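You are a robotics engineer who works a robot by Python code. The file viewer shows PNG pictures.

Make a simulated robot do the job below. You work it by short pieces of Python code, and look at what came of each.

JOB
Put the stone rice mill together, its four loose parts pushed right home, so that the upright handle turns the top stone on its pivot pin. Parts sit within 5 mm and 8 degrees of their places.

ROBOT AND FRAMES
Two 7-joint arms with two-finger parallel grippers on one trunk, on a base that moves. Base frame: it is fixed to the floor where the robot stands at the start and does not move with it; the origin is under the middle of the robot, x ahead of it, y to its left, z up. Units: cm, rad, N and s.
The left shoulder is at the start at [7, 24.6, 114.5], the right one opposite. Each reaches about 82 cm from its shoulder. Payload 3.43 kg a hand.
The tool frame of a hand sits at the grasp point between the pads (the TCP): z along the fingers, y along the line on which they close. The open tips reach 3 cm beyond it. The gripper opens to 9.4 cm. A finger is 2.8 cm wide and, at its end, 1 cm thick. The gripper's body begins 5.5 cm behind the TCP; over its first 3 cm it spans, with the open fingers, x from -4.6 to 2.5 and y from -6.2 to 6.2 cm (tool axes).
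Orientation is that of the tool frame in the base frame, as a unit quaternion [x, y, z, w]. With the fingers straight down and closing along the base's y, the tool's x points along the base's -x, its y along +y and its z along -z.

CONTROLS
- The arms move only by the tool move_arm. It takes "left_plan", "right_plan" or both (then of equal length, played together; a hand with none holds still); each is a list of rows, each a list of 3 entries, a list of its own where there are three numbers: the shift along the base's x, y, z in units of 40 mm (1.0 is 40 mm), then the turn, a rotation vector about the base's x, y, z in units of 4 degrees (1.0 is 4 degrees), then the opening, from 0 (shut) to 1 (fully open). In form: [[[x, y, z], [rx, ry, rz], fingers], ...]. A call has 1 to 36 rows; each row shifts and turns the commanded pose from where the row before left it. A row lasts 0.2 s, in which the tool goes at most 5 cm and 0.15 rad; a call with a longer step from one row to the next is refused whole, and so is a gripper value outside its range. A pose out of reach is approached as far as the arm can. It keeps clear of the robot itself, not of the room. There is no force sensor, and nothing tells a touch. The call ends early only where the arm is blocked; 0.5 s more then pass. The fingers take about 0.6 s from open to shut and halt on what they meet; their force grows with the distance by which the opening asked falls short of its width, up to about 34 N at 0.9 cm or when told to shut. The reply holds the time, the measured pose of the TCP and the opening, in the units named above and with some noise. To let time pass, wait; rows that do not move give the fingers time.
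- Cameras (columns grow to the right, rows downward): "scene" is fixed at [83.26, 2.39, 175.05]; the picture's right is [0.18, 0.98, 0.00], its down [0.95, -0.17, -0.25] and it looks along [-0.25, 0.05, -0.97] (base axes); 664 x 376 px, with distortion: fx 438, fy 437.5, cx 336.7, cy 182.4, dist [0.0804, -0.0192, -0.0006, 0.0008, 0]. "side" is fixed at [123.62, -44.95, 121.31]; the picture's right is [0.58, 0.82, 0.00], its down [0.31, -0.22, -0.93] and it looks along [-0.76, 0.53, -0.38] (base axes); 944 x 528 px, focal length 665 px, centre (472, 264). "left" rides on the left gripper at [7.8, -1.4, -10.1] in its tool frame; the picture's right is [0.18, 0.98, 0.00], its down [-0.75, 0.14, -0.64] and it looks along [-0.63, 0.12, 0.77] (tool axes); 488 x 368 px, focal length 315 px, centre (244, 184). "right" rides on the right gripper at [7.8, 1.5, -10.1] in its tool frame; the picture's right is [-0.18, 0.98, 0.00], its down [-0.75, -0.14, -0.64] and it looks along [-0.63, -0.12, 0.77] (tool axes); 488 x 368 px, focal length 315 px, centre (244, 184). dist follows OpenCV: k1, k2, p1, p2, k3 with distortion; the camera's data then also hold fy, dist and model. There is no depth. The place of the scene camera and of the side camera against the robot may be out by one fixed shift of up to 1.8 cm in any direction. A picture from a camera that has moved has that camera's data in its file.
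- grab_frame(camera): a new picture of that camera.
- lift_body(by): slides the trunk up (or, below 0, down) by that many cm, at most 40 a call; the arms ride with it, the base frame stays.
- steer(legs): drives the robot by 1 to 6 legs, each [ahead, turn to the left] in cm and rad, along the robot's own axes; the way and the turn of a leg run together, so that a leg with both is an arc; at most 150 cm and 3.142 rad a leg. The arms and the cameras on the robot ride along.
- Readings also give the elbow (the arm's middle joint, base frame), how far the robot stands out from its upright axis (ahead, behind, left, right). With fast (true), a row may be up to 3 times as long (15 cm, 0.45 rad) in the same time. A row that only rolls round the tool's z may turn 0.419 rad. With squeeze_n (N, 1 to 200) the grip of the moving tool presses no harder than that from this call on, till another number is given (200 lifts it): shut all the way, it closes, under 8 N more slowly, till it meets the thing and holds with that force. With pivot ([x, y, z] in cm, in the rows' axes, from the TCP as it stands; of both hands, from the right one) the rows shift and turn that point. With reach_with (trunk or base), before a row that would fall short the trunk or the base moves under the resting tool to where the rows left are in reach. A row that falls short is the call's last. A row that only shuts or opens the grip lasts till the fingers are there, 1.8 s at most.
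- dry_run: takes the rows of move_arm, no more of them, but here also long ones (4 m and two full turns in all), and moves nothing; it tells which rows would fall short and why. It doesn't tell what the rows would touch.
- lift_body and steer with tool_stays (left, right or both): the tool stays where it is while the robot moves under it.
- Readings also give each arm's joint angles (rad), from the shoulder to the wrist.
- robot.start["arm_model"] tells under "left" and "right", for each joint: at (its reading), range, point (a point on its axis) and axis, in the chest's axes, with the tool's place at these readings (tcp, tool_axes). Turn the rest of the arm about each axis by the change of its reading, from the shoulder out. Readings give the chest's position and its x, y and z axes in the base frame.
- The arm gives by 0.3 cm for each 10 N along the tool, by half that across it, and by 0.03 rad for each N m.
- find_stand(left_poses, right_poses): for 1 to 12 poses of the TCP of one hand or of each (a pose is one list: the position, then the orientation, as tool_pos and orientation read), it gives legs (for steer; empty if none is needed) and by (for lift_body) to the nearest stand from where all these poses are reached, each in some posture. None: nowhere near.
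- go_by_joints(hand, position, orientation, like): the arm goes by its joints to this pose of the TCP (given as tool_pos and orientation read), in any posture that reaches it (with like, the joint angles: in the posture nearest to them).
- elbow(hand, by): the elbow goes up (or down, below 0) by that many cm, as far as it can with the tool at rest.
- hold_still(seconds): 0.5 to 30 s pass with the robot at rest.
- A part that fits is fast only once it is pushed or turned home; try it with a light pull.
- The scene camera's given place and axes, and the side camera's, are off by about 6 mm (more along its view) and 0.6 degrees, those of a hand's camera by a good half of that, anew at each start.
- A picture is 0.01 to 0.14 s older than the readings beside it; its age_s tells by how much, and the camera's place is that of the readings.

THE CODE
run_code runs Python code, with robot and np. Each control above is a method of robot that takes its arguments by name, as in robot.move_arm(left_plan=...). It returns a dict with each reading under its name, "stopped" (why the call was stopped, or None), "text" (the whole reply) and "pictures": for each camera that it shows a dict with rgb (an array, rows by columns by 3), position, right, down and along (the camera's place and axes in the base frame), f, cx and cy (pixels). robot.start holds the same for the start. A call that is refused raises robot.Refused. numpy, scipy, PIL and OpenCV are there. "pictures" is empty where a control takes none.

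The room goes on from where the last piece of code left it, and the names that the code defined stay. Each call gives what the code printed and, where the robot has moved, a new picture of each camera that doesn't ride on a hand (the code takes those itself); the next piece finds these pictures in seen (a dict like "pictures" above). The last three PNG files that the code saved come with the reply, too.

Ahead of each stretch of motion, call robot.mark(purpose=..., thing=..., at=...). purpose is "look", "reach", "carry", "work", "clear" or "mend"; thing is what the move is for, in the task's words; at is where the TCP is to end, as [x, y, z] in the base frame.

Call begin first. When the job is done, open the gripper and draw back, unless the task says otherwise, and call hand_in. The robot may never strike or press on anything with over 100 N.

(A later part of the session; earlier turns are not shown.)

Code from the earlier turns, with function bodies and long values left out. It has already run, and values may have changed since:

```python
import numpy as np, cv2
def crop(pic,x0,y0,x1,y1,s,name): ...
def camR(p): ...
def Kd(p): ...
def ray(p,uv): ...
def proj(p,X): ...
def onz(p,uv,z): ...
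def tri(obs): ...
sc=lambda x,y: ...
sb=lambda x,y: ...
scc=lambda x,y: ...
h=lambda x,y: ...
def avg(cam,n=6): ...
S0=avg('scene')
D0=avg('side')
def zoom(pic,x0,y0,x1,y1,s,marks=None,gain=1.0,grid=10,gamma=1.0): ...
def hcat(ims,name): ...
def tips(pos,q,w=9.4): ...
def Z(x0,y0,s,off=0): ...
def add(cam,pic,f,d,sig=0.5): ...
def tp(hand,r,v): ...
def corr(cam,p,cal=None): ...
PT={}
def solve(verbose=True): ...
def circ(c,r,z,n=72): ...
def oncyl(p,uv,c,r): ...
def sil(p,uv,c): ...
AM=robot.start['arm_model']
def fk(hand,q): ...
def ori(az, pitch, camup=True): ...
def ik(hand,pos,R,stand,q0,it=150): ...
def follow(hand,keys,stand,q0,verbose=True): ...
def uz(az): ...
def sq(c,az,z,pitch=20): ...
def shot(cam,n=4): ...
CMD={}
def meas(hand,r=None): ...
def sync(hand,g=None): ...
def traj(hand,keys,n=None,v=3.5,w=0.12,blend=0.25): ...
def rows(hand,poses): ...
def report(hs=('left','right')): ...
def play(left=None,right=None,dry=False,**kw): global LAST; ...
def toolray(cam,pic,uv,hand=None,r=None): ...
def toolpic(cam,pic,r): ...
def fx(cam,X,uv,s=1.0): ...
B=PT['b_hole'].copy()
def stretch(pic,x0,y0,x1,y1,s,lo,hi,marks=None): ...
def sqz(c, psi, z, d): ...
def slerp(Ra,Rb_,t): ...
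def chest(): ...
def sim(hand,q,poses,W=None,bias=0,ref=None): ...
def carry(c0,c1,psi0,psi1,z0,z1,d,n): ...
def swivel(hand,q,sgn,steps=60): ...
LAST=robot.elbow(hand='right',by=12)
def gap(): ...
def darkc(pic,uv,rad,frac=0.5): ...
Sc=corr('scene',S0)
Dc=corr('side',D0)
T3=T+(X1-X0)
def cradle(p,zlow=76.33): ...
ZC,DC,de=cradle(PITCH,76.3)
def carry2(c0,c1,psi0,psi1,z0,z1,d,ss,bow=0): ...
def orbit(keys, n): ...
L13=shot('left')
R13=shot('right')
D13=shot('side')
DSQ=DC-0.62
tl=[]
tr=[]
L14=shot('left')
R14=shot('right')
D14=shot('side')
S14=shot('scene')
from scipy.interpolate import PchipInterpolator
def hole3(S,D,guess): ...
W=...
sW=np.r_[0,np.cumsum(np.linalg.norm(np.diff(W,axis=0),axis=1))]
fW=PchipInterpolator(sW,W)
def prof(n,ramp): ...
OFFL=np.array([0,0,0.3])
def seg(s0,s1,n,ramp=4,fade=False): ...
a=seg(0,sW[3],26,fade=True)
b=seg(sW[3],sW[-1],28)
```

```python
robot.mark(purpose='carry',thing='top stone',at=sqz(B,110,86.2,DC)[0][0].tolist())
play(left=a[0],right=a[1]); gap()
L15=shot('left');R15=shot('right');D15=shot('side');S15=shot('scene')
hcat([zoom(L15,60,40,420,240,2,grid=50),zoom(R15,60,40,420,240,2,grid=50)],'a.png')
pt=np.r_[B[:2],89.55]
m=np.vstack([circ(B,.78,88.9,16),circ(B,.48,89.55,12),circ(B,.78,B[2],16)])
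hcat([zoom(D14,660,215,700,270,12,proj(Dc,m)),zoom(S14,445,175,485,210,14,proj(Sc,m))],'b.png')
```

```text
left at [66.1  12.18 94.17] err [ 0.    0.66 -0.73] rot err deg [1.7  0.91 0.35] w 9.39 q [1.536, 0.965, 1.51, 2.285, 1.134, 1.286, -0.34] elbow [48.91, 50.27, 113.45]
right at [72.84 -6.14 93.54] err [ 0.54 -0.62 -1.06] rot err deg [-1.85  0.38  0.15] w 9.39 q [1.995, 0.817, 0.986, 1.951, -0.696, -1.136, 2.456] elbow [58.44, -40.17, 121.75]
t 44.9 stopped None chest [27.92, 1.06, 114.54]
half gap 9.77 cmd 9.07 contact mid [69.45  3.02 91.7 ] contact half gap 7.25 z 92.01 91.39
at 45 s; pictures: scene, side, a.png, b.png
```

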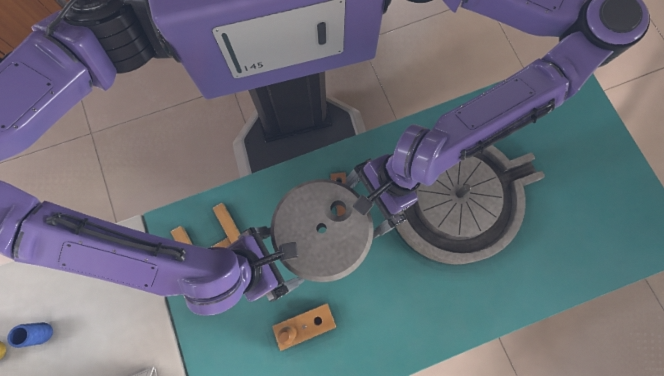

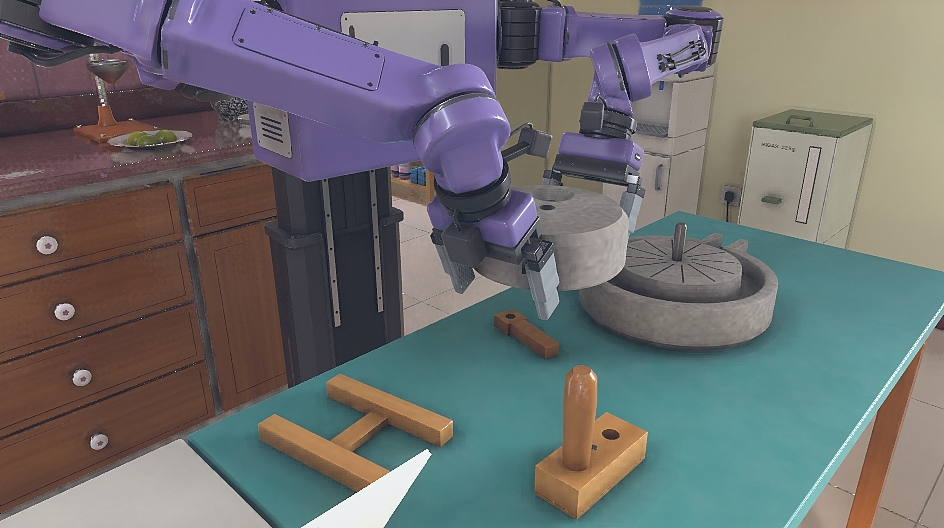

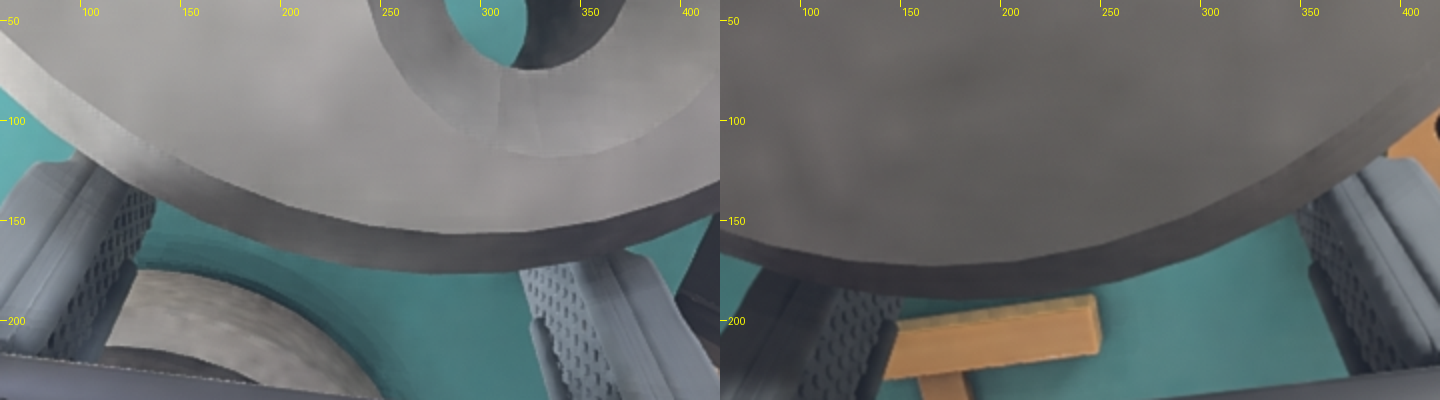

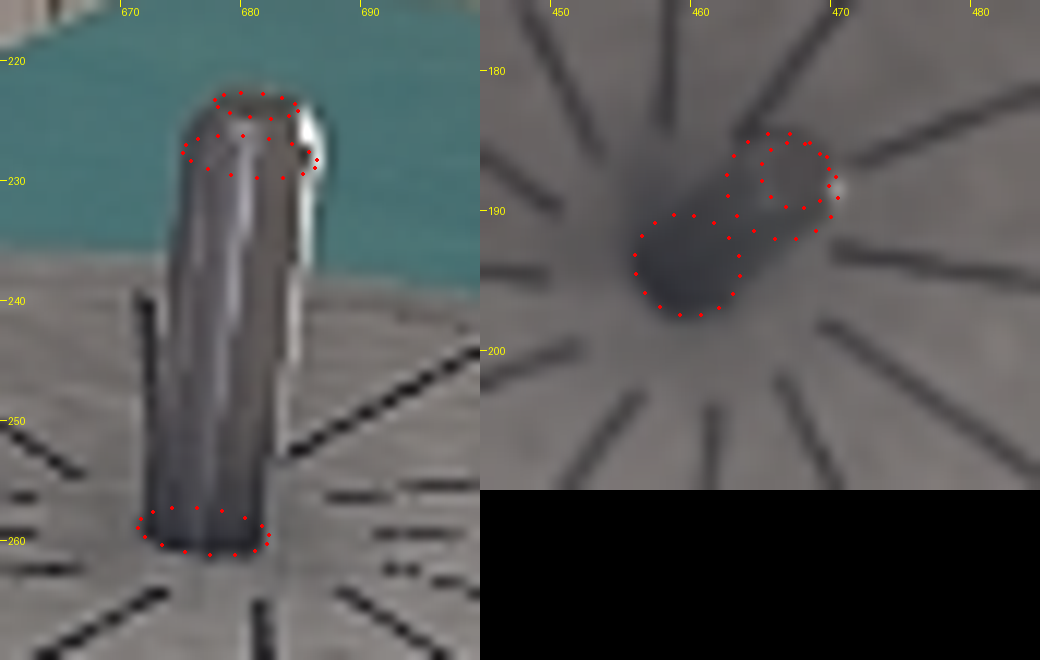

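```python
L_=[];R_=[]
oL0,oL1,oR0,oR1=0.3,-0.05,0.0,0.3
for i,u in enumerate(prof(28,4)):
    c=fW(sW[3]+(sW[-1]-sW[3])*u); c=c+np.array([-0.25,0,0])*u; l,r=sqz(c,110,c[2],DSQ); k=min(1,(i+1)/12)
    L_.append((l[0]+[0,0,oL0+(oL1-oL0)*k],l[1],1.0));R_.append((r[0]+[0,0,oR0+(oR1-oR0)*k],r[1],1.0))
robot.mark(purpose='carry',thing='top stone',at=sqz(B,110,86.2,DC)[0][0].tolist())
play(left=L_,right=R_); gap()
L16=shot('left');R16=shot('right');D16=shot('side');S16=shot('scene')
hcat([zoom(L16,60,40,420,240,2,grid=50),zoom(R16,60,40,420,240,2,grid=50)],'a.png')
def stonemodel(c,zb): return np.vstack([circ(c,8.93,zb+0.3),circ(c,8.93,zb+5.1),circ(c,8.1,zb+6.03),circ(c,.9,zb+6.03,12)])
m=stonemodel(B,91.1)
hcat([zoom(D16,600,140,770,290,5,proj(Dc,m)),zoom(S16,415,125,535,245,5,proj(Sc,m))],'b.png')
```

```text
left at [61.86 41.85 92.31] err [-0.08  0.84 -0.84] rot err deg [1.16 0.71 0.28] w 9.39 q [1.529, 1.806, 1.461, 2.147, 1.459, 1.429, -1.461] elbow [26.06, 54.63, 114.65]
right at [68.51 23.62 92.38] err [ 0.37 -0.35 -1.12] rot err deg [-1.85 -0.06  0.22] w 9.39 q [1.847, -0.108, 1.134, 1.365, -0.642, -0.979, 2.752] elbow [63.79, -14.81, 121.25]
t 50.9 stopped None chest [27.82, 1.48, 114.57]
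half gap 9.70 cmd 9.07 contact mid [65.17 32.72 90.2 ] contact half gap 7.18 z 90.17 90.22
at 51 s; pictures: scene, side, a.png, b.png
```

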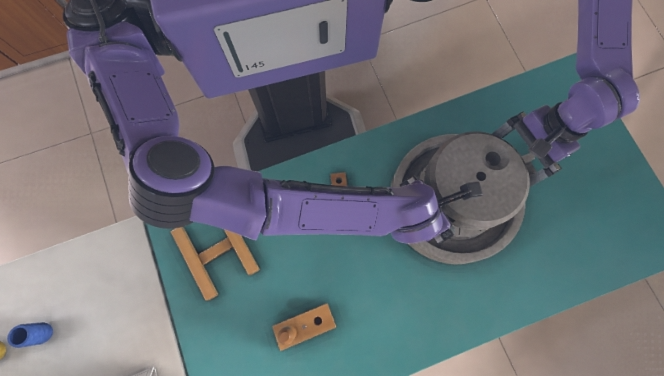

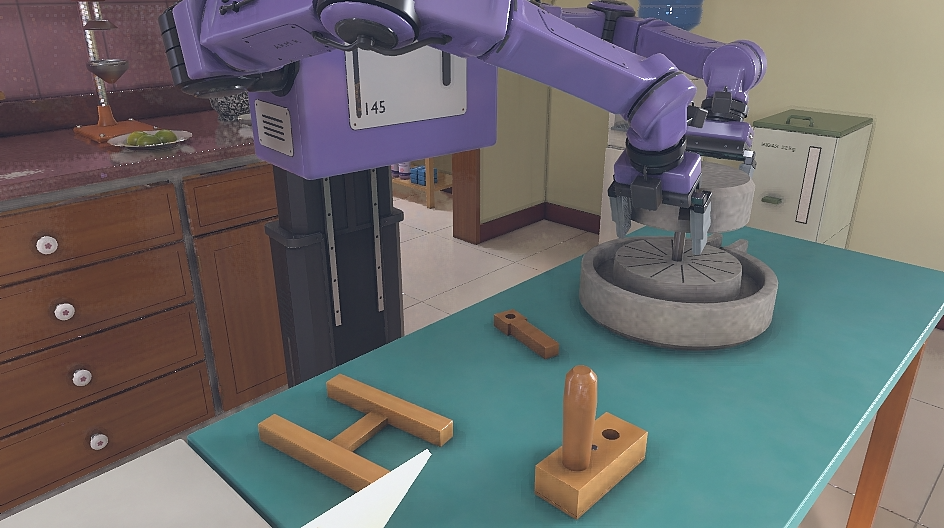

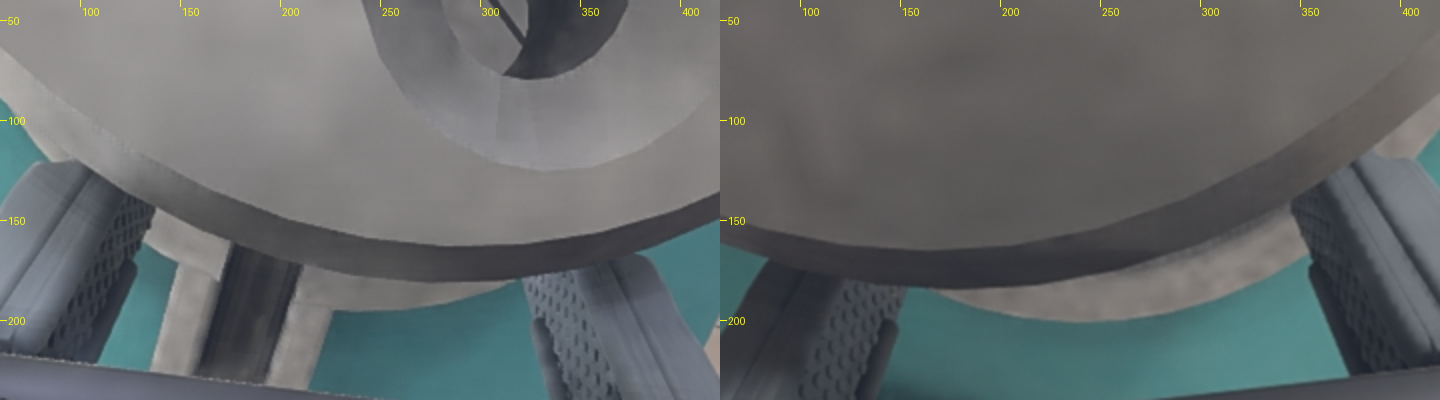

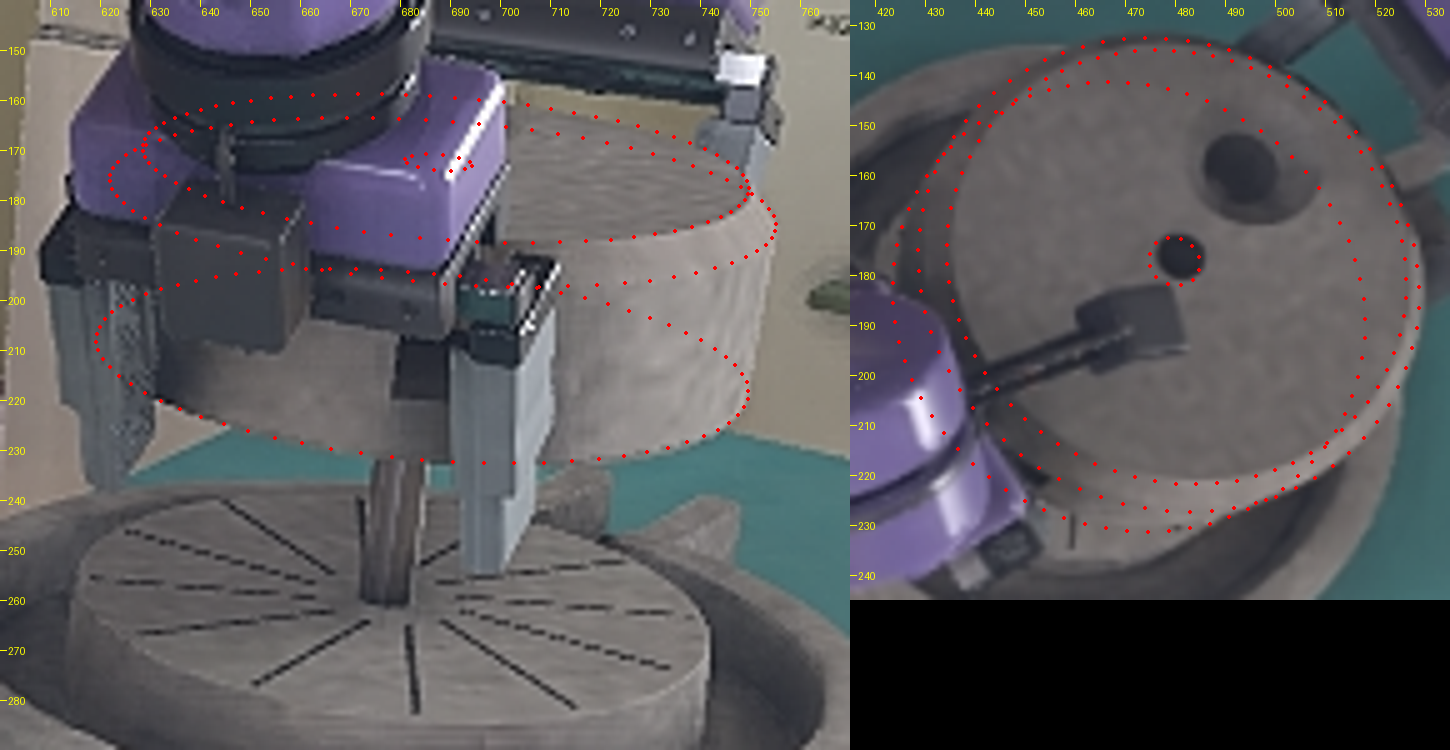

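```python
uv=darkc(S16,(481,176.3),6.5); print(onz(Sc,uv,97.2),B)
def shift2(deltas):
    L=[(CMD['left'][0]+d,CMD['left'][1],1.0) for d in deltas]; R=[(CMD['right'][0]+d,CMD['right'][1],1.0) for d in deltas]; return L,R
cx,cy=0.12,-0.23
ds=[np.array([cx*k,cy*k,-z]) for k,z in[(.4,.1),(.9,.3),(1,.6),(1,1.0),(1,1.4),(1,1.8),(1,2.2),(1,2.6),(1,2.9),(1,3.0)]]
robot.mark(purpose='carry',thing='top stone',at=sqz(B,110,86.2,DC)[0][0].tolist())
L_,R_=shift2(ds); play(left=L_,right=R_); gap()
L17=shot('left');R17=shot('right');D17=shot('side');S17=shot('scene')
hcat([zoom(L17,60,40,420,240,2,grid=50),zoom(R17,60,40,420,240,2,grid=50)],'a.png')
m=stonemodel(B,88.15)
hcat([zoom(D17,600,140,770,290,5,proj(Dc,m)),zoom(S17,415,125,535,245,5,proj(Sc,m))],'b.png')
```

```text
[65.18 32.73 97.2 ] [65.29 32.49 84.02]
left at [61.97 41.71 89.43] err [-0.09  0.93 -0.72] rot err deg [1.27 0.63 0.21] w 9.39 q [1.508, 1.78, 1.389, 2.129, 1.459, 1.326, -1.44] elbow [26.6, 54.8, 114.23]
right at [68.77 23.4  89.36] err [ 0.51 -0.34 -1.14] rot err deg [-1.79  0.03  0.23] w 9.39 q [1.801, -0.122, 1.089, 1.347, -0.668, -0.923, 2.714] elbow [64.2, -14.54, 119.88]
t 53.2 stopped None chest [27.83, 1.48, 114.57]
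half gap 9.77 cmd 9.07 contact mid [65.36 32.55 87.25] contact half gap 7.24 z 87.29 87.21
at 53 s; pictures: scene, side, a.png, b.png
```

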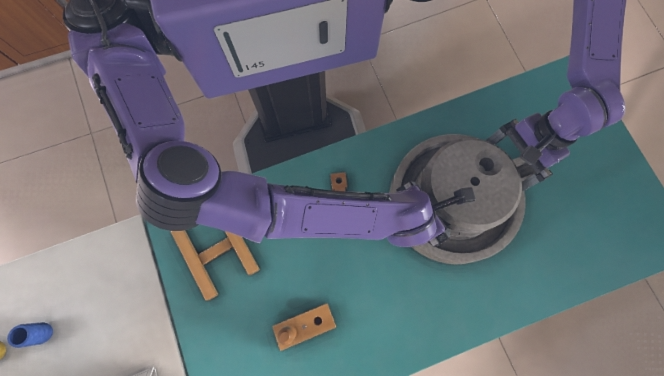

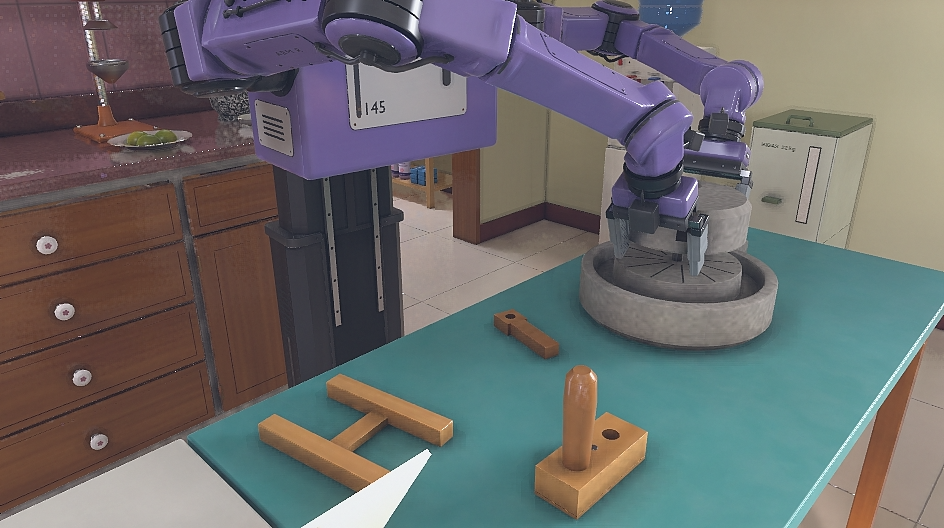

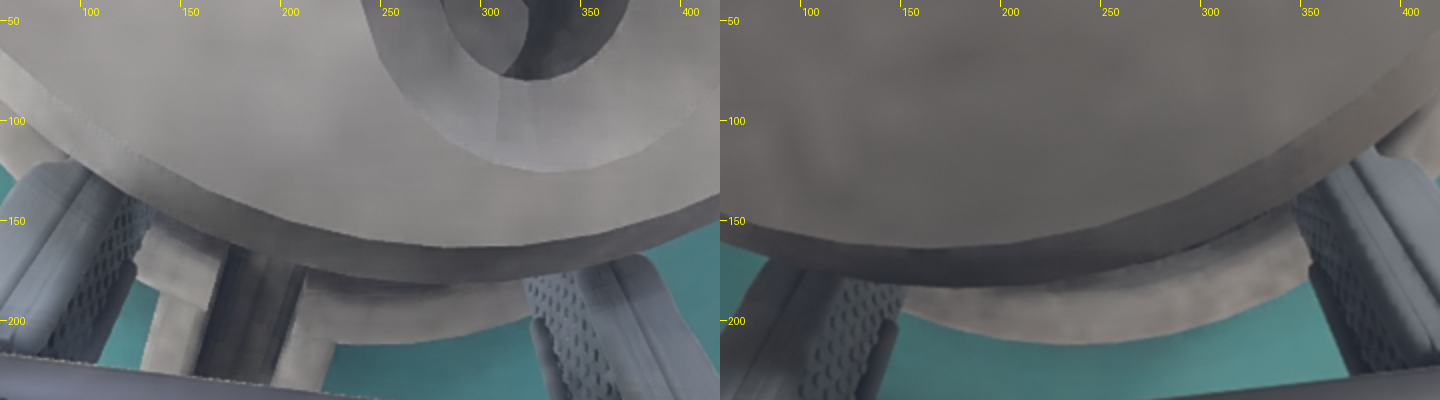

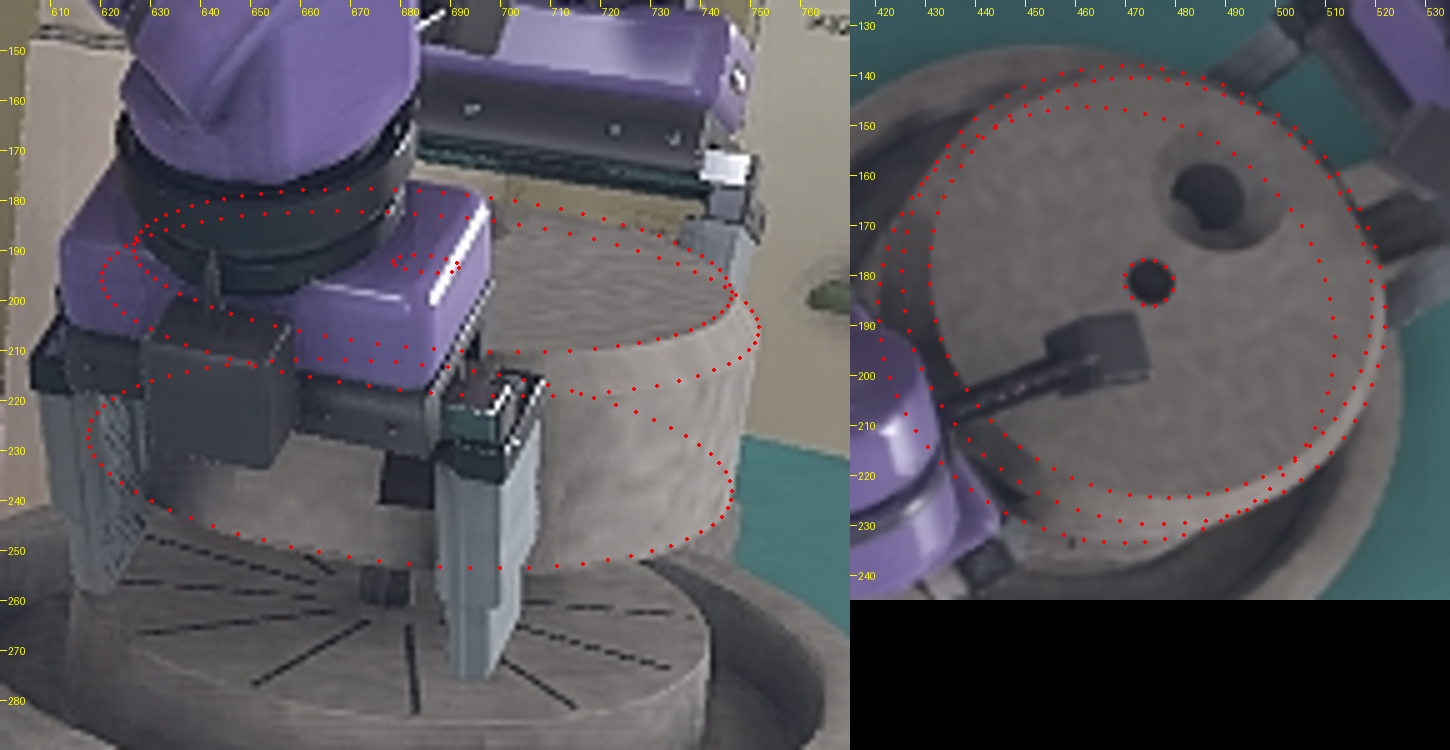

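```python
robot.mark(purpose='carry',thing='top stone',at=sqz(B,110,86.4,DC)[0][0].tolist())
u110=uz(110); L_=[];R_=[]
seq=[(0,z) for z in(.2,.65,1.2,1.8,2.35,2.75,2.95)]+[(o,3.0+e) for o,e in zip([0.15,0.35,0.55,0.72,0.89,1.06,1.23,1.4,1.6,1.85,2.2],[0,0,0,0,0,0.05,0.15,0.25,0.3,0.3,0.2])]
for o,z in seq:
    L_.append((CMD['left'][0]+u110*o+[0,0,-z],CMD['left'][1],1.0));R_.append((CMD['right'][0]-u110*o+[0,0,-z],CMD['right'][1],1.0))
play(left=L_,right=R_); gap()
L18=shot('left');R18=shot('right');D18=shot('side');S18=shot('scene')
hcat([zoom(L18,60,0,420,240,2,grid=50),zoom(R18,60,0,420,240,2,grid=50)],'a.png')
m=stonemodel(B,84.02)
hcat([zoom(D18,600,160,770,310,5,proj(Dc,m)),zoom(S18,410,130,530,250,5,proj(Sc,m))],'b.png')
```

```text
left at [61.17 42.87 86.91] err [-0.14  0.02 -0.04] rot err deg [-0.04 -0.07 -0.01] w 9.39 q [1.482, 1.784, 1.328, 2.07, 1.52, 1.243, -1.524] elbow [26.82, 55.1, 114.49]
right at [68.94 21.92 87.01] err [-0.08  0.25 -0.29] rot err deg [0.09 0.28 0.2 ] w 9.39 q [1.737, -0.072, 1.075, 1.377, -0.737, -0.857, 2.67] elbow [64.6, -15.82, 117.96]
t 57.3 stopped None chest [27.53, 1.29, 114.66]
half gap 11.17 cmd 11.27 contact mid [65.05 32.39 84.89] contact half gap 8.59 z 84.83 84.94
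at 57 s; pictures: scene, side, a.png, b.png
```

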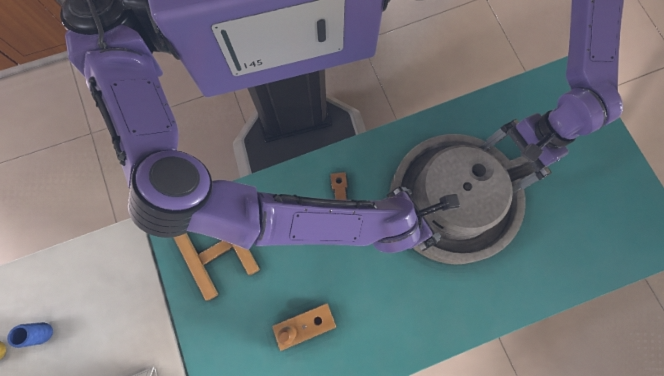

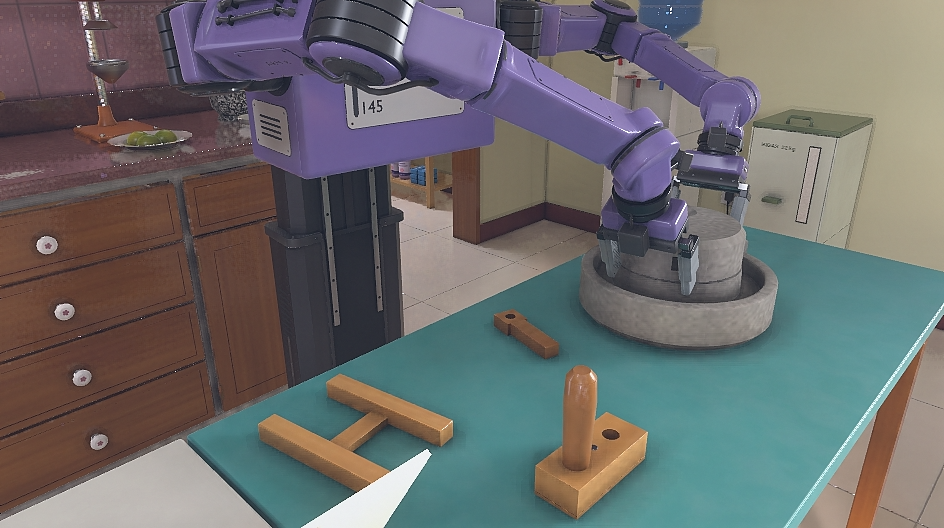

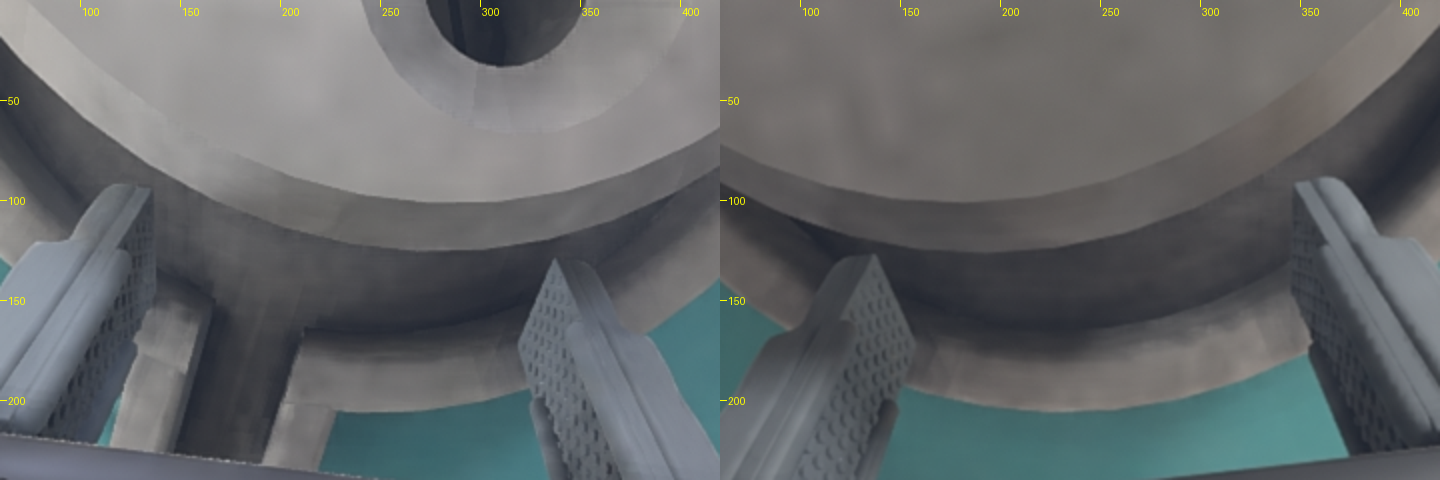

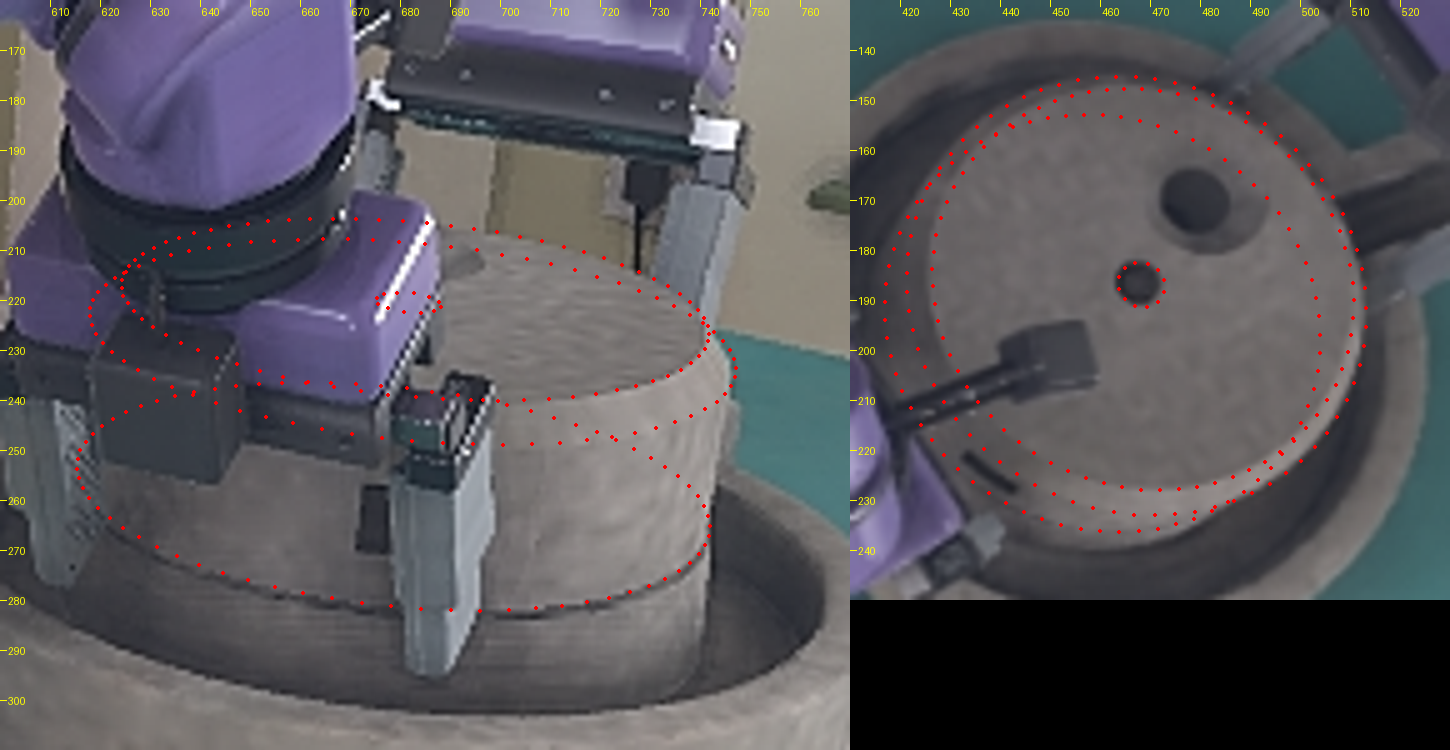

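```python
CMD['right'][0]=CMD['right'][0]+[-0.08,0.2,-0.25]; CMD['left'][0]=CMD['left'][0]+[-0.12,0.02,-0.04]
for n in PT:
    if n.startswith('a_'): print(n,PT[n])
ax=(PT['a_tm']+PT['a_tp'])/2-(PT['a_mm']+PT['a_mp'])/2; print('arm az',np.degrees(np.arctan2(ax[1],ax[0])),np.linalg.norm(ax))
def seqposes(start,keys,n=10):
    out=[];p,R=start[0],start[1]
    for p1,R1 in keys:
        p1=np.array(p1,float)
        for s in np.linspace(0,1,n+1)[1:]: out.append((p+(p1-p)*s,slerp(R,R1,s),1.0))
        p,R=p1,R1
    return out
def evalq(hd,keys,n=10):
    ps=seqposes(CMD[hd],keys,n); Q=sim(hd,LAST[hd+'_joint angles'],ps); rg=np.array(AM[hd]['range']); cp,cR=chest()
    for i in range(len(keys)):
        q=Q[(i+1)*n-1]; S=Q[i*n:(i+1)*n]; p,M,pts,_=fk(hd,q)
        print('  ',hd,i,q,'margin %.2f'%np.minimum(S-rg[:,0],rg[:,1]-S).min(),'minq6 %.2f'%np.abs(S[:,5]).min(),'err %.1f'%np.linalg.norm(cR.apply(p)+cp-np.array(keys[i][0])),'elbow',cR.apply(pts[3])+cp)
    return ps
for pt_ in(68,):
    print('pitch',pt_)
    pick=([55.3,8.55,79.6],ori(-2,pt_,False))
    ins0=([78.3,17,89.7],ori(130,pt_,False)); ins1=([74,22,89.7],ori(130,pt_,False))
    ps=evalq('right',[([69,15,95],ori(120,75)),([55.3,8.55,87],pick[1]),pick,([62,8,90],ori(40,pt_,False)),ins0,ins1]); play(right=ps[4::5],dry=True)
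    ps=evalq('left',[([59,46,99],ori(285,75)),([57,25,99],ori(230,95)),([55.3,8.55,87],pick[1]),pick,([62,8,90],ori(40,pt_,False)),ins0,ins1]); play(left=ps[4::5],dry=True)
```

```text
a_hole [56.28  8.56 77.89]
a_mm [54.39  6.99 77.88]
a_mmb [54.43  7.09 75.98]
a_mp [54.6  10.39 77.88]
a_pm [57.95  6.75 77.89]
a_pp [58.16 10.12 77.88]
a_tm [65.89  6.73 77.89]
a_tp [65.9   9.13 77.86]
arm az -3.8191351848228714 11.424147440032907
pitch 68
   right 0 [ 1.98  0.07  1.11  1.58 -0.62 -1.15  2.67] margin 0.32 minq6 0.88 err 0.0 elbow [ 63.67 -19.79 124.97]
   right 1 [ 2.23 -0.27  1.03  2.15 -1.34 -1.11  2.77] margin 0.13 minq6 1.08 err 0.0 elbow [ 58.11 -10.62 130.16]
   right 2 [ 2.05 -0.4   0.87  2.04 -1.54 -1.06  2.9 ] margin 0.00 minq6 1.04 err 0.2 elbow [ 59.15  -7.27 124.77]
   right 3 [ 2.23  0.07  0.92  2.21 -1.6  -0.8   1.8 ] margin 0.04 minq6 0.80 err 0.0 elbow [ 60.6  -20.35 130.98]
   right 4 [ 1.54 -0.04  1.36  0.97 -0.67 -1.49 -0.84] margin 0.36 minq6 0.70 err 0.0 elbow [ 64.95 -16.23 113.27]
   right 5 [ 1.55 -0.15  1.35  0.98 -0.7  -1.43 -0.75] margin 0.25 minq6 1.43 err 0.0 elbow [ 64.07 -13.13 113.44]
12 rows: every row is in reach
   left 0 [ 1.53  1.86  1.69  2.15  1.28  1.83 -1.69] margin 0.37 minq6 1.30 err 0.0 elbow [ 24.42  54.42 115.21]
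   left 1 [ 1.55  1.26  1.73  2.51  0.89  2.1  -1.77] margin 0.00 minq6 1.84 err 1.5 elbow [ 41.68  54.01 114.85]
   left 2 [ 1.44  0.52  1.25  2.5   0.21  1.9  -1.83] margin 0.00 minq6 1.90 err 0.0 elbow [ 57.44  40.57 110.27]
   left 3 [ 1.3   0.49  1.09  2.37  0.04  1.78 -1.76] margin 0.03 minq6 1.78 err 0.0 elbow [ 56.75  39.97 106.29]
   left 4 [ 1.44  0.38  1.44  2.19  0.31  2.25 -1.53] margin 0.15 minq6 1.83 err 0.0 elbow [ 59.28  36.76 110.54]
   left 5 [ 1.33  0.33  1.7   1.31  0.34  2.53 -1.  ] margin 0.33 minq6 2.29 err 0.0 elbow [ 59.34  35.46 108.4 ]
   left 6 [ 1.3   0.57  1.71  1.6   0.34  2.55 -0.96] margin 0.31 minq6 2.53 err 0.0 elbow [ 56.3   41.65 108.06]
14 rows: left hand would fall short: row 4, 5, 6, 7, 8, 9, 11, 12, 13, 14 (row 4: joint 4 at its end (1 is at the shoulder); short by 5.3 cm and 0.244 rad; the last pose is in reach with the trunk moved by -20.0 cm; with reach_with the robot looks for a place from which the rows are in reach)
at 57 s; pictures: scene, side
```

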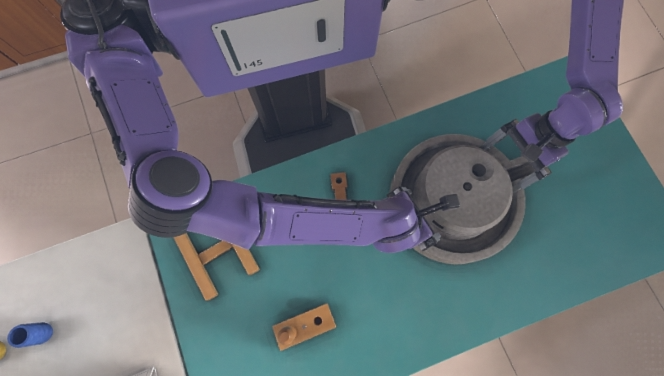

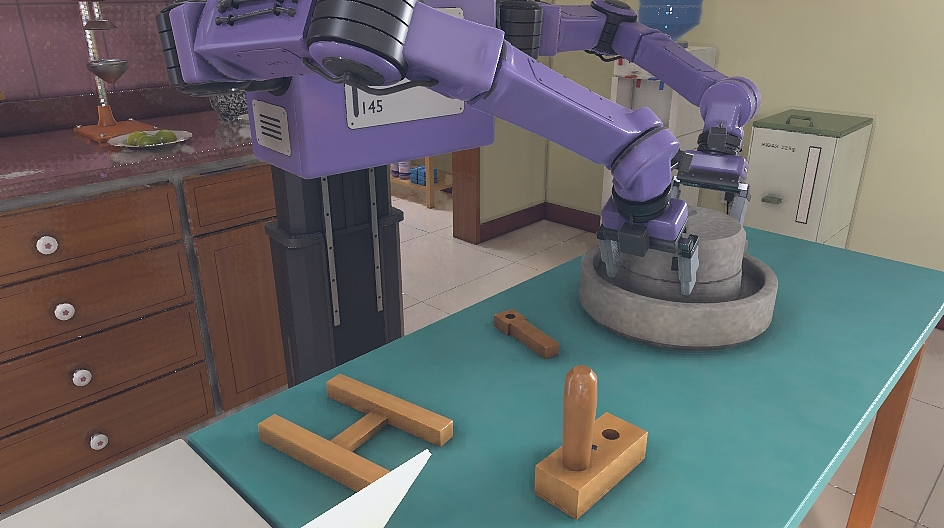

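```python
print('chest corners',tri([(Sc,(203,96)),(Dc,(303,179))]),tri([(Sc,(376,55)),(Dc,(495,146))]))
AZA=-3.75; Ra=ori(AZA,68,False); HEAD=np.array([56.28,8.56,77.89])
ga=np.r_[HEAD[:2],79.55]-1.15*uz(AZA)
robot.mark(purpose='clear',thing='top stone',at=[69.5,17,94])
lt=(np.r_[B[:2],99]+uz(110)*20,ori(290,66),1.0)
tl=traj('left',[(CMD['left'][0]+uz(110)*2.5+[0,0,4],CMD['left'][1],1.0),lt],n=8)
k1=(np.array([69.3,17.5,92.5]),ori(116,70),1.0)
full=traj('right',[k1,(np.array([60,10,91]),ori(158,99),0.8),(ga+[0,0,5.0],Ra,0.7)],n=17)
play(left=tl,right=full,dry=True)
robot.mark(purpose='reach',thing='wooden arm',at=ga.tolist())
play(left=tl,right=full)
R19=shot('right');D19=shot('side',8);S19=shot('scene',8)
allp=np.array([PT[n] for n in PT if n.startswith('a_')])
zoom(R19,100,0,400,260,4,proj(corr('right',R19),allp),grid=20).save('a.png')
m=stonemodel(B,84.02)
hcat([zoom(D19,640,205,720,295,9),zoom(S19,415,165,485,240,9)],'b.png')
```

```text
chest corners (array([ 41.08, -14.32,  98.31]), [0.13, 0.13]) (array([38.15, 19.07, 97.76]), [0.04, 0.04])
17 rows: every row is in reach
left at [58.29 51.33 99.22] err [-0.16  0.05  0.22] rot err deg [-0.09 -0.18  0.02] w 9.39 q [1.496, 1.937, 1.686, 1.963, 1.459, 1.785, -1.848] elbow [22.61, 53.49, 115.16]
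right at [55.14  8.48 84.68] err [ 0.01 -0.16  0.13] rot err deg [-0.19  0.2  -0.03] w 6.6 q [2.135, -0.288, 1.002, 2.122, -1.388, -1.159, 2.841] elbow [59.43, -10.16, 127.3]
t 61.4 stopped None chest [27.63, 1.12, 114.43]
at 61 s; pictures: scene, side, a.png, b.png
```

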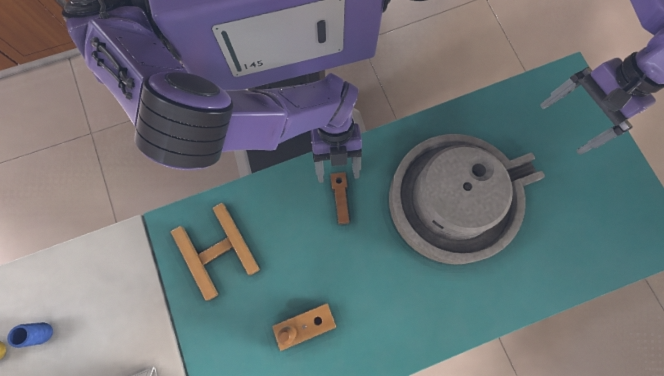

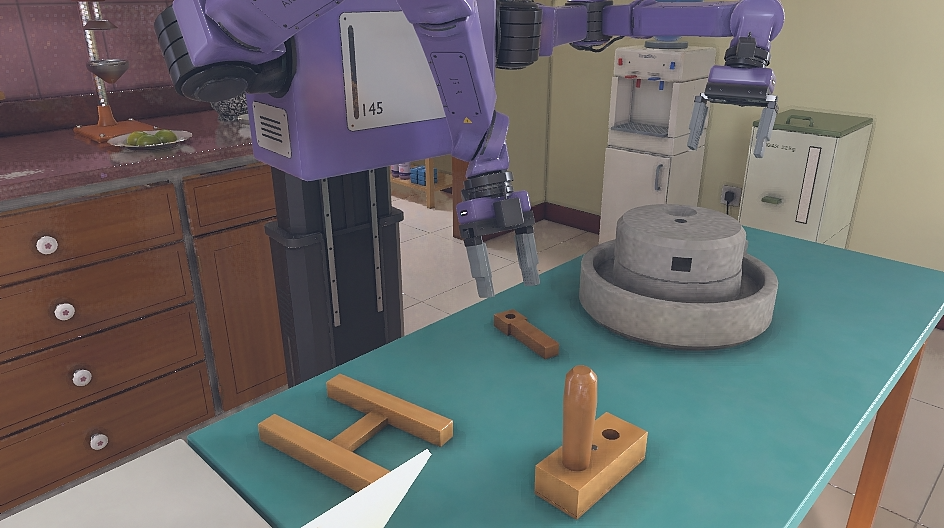

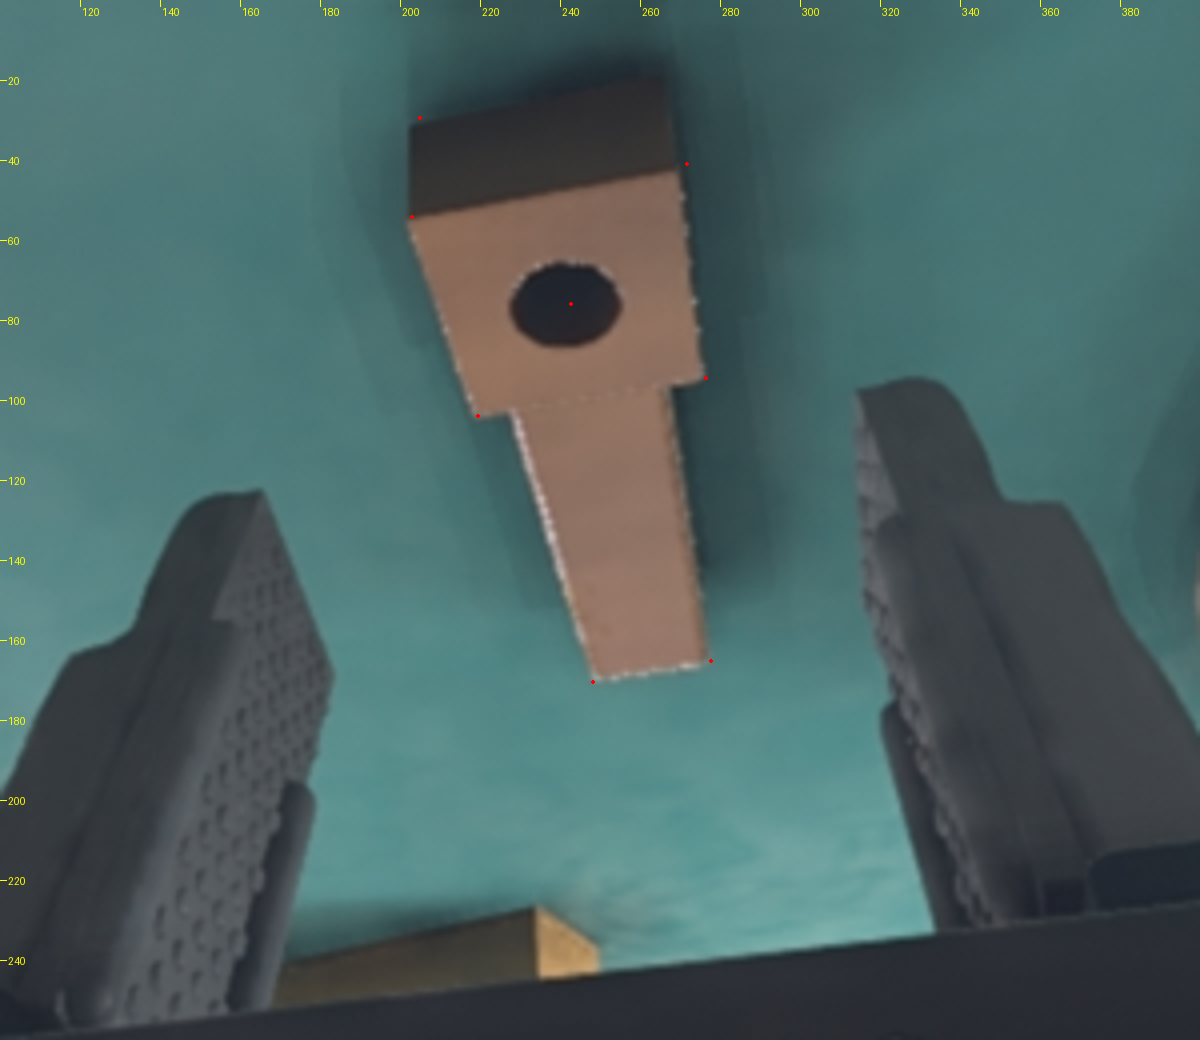

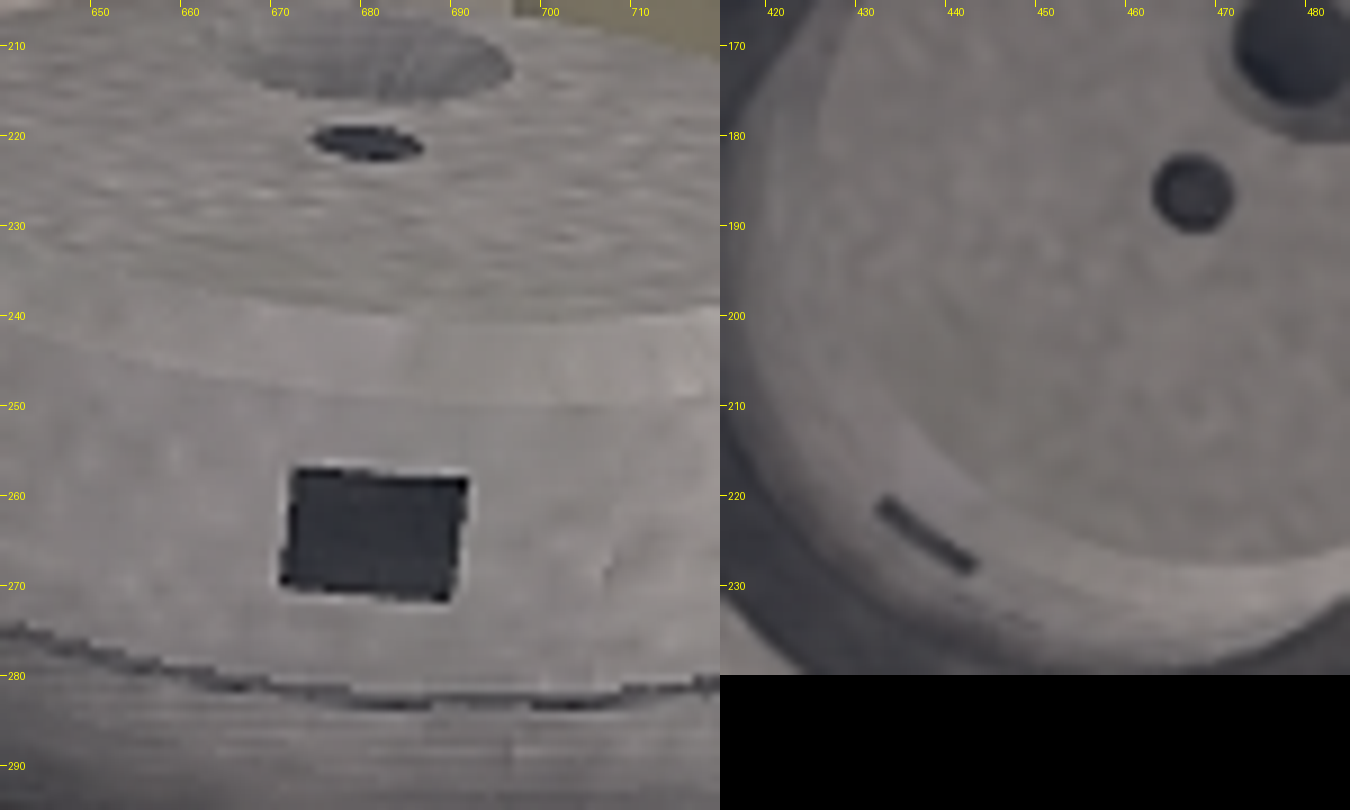

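```python
add('right',R19,Z(100,0,4),dict(a_mm=(408,219),a_mp=(679,169),a_pm=(474,419),a_pp=(705,379),a_hole=(565.5,305),a_tm=(594,682),a_tp=(708,662),a_mmb=(409,127)),0.7)
f=Z(110,115,7); fx('right',(1.4,-3.36,3),Z(100,0,4)(263,488)); fx('right',(-1.4,-3.36,3),Z(100,0,4)(335,675)); fx('right',(1.4,3.36,3),Z(100,0,4)(856,390))
sd=solve(); Sc=corr('scene',S0);Dc=corr('side',D0); B=PT['b_hole'].copy()
for n in PT:
    if n.startswith('a_'): print(n,PT[n])
C,e=hole3(S19,D19,np.r_[B[:2],90.05]); print('B',B,'top hole',C,e)
f=Z(640,205,9); SK=np.array([oncyl(Dc,f(*uv),C,8.93) for uv in[(291,466),(470,478),(451,602),(278,587)]])
print(SK); mid=SK.mean(0); AZS=np.degrees(np.arctan2(*(mid-C)[1::-1])); print('socket mid',mid,'az',AZS,'w',np.linalg.norm(SK[0]-SK[1]),np.linalg.norm(SK[2]-SK[3]),'h',SK[0,2]-SK[3,2],SK[1,2]-SK[2,2])
print('scene',proj(Sc,SK),Z(415,165,9,720)(925,535))
HEAD=PT['a_hole'].copy(); v=(PT['a_tm']+PT['a_tp'])/2-HEAD; AZA=np.degrees(np.arctan2(v[1],v[0])); print(HEAD,AZA,np.linalg.norm(v),'tenon w',np.linalg.norm(PT['a_tm']-PT['a_tp']))
```

```text
cost 44.582063009865664 n 350
scene [ 0.02 -0.32  0.92] [-0.02 -0.07 -0.06]
side [ 0.12 -0.04 -0.46] [ 0.18  0.26 -0.11]
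left [ 0.4   0.01 -0.48] [-0.04  0.1   0.  ]
right [ 0.1  -0.04  0.15] [-0.05  0.1   0.42]
shift [-1.47  0.77 -0.54]
  res scene None bt1 [-1.15 -0.34]
  res side None g4 [2.59 0.21]
  res right None tc1 [-0.2   2.39]
a_hole [56.28  8.53 77.9 ]
a_mm [54.4   6.97 77.9 ]
a_mmb [54.45  6.98 76.05]
a_mp [54.62 10.34 77.89]
a_pm [57.96  6.71 77.91]
a_pp [58.17 10.11 77.89]
a_tm [65.88  6.73 77.9 ]
a_tp [65.91  9.1  77.88]
B [65.29 32.47 84.03] top hole [65.26 32.23 90.39] [0.01, 0.01]
[[70.22 24.8  87.82]
 [72.11 26.5  87.85]
 [72.09 26.47 85.86]
 [70.24 24.81 85.87]]
socket mid [71.16 25.65 86.85] az -48.13053701740852 w 2.5423243684454078 2.4836808374297927 h 1.9480854437117046 1.9907367702559924
scene [[433.37 220.31]
 [444.23 228.14]
 [441.69 229.56]
 [431.38 222.02]] (437.77777777777777, 224.44444444444446)
[56.28  8.53 77.9 ] -3.643743720588102 9.640725257190176 tenon w 2.3678559317943466
at 61 s; pictures: none, as the robot has not moved
```

```python
C,e=tri([(Sc,Z(415,165,9,720)(1193,193)),(Dc,f(368,143))]); print(C,e)
SK=np.array([oncyl(Dc,f(*uv),C,8.93) for uv in[(291,466),(470,478),(451,602),(278,587)]])
mid=SK.mean(0); AZS=np.degrees(np.arctan2(*(mid-C)[1::-1])); print('socket mid',mid,'az',AZS)
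CMD['right'][0]=CMD['right'][0]+[0.0,-0.12,0.1]
Ra=ori(AZA,68,False); ga=np.r_[HEAD[:2],79.58]-1.15*uz(AZA)
robot.mark(purpose='reach',thing='wooden arm',at=ga.tolist())
t=traj('right',[(ga,Ra,0.62)],n=6)
play(right=t+[(ga,Ra,0.0)])
R20=shot('right');r20=LAST;D20=shot('side')
allp=np.array([PT[n] for n in PT if n.startswith('a_')])
zoom(R20,120,30,380,260,4,proj(corr('right',R20),allp),grid=20).save('a.png')
zoom(D20,470,270,580,370,8).save('b.png')
```

```text
[65.17 32.4  89.98] [0.02, 0.02]
socket mid [71.06 25.79 86.78] az -48.299216159238966
right at [55.32  8.66 79.58] err [0.19 0.06 0.  ] rot err deg [-0.13  0.19  0.11] w 0.0 q [1.789, -0.225, 0.946, 2.033, -1.567, -1.386, 2.918] elbow [63.04, -11.54, 118.81]
t 63.7 stopped None chest [27.52, 1.23, 114.48]
at 64 s; pictures: scene, side, a.png, b.png
```

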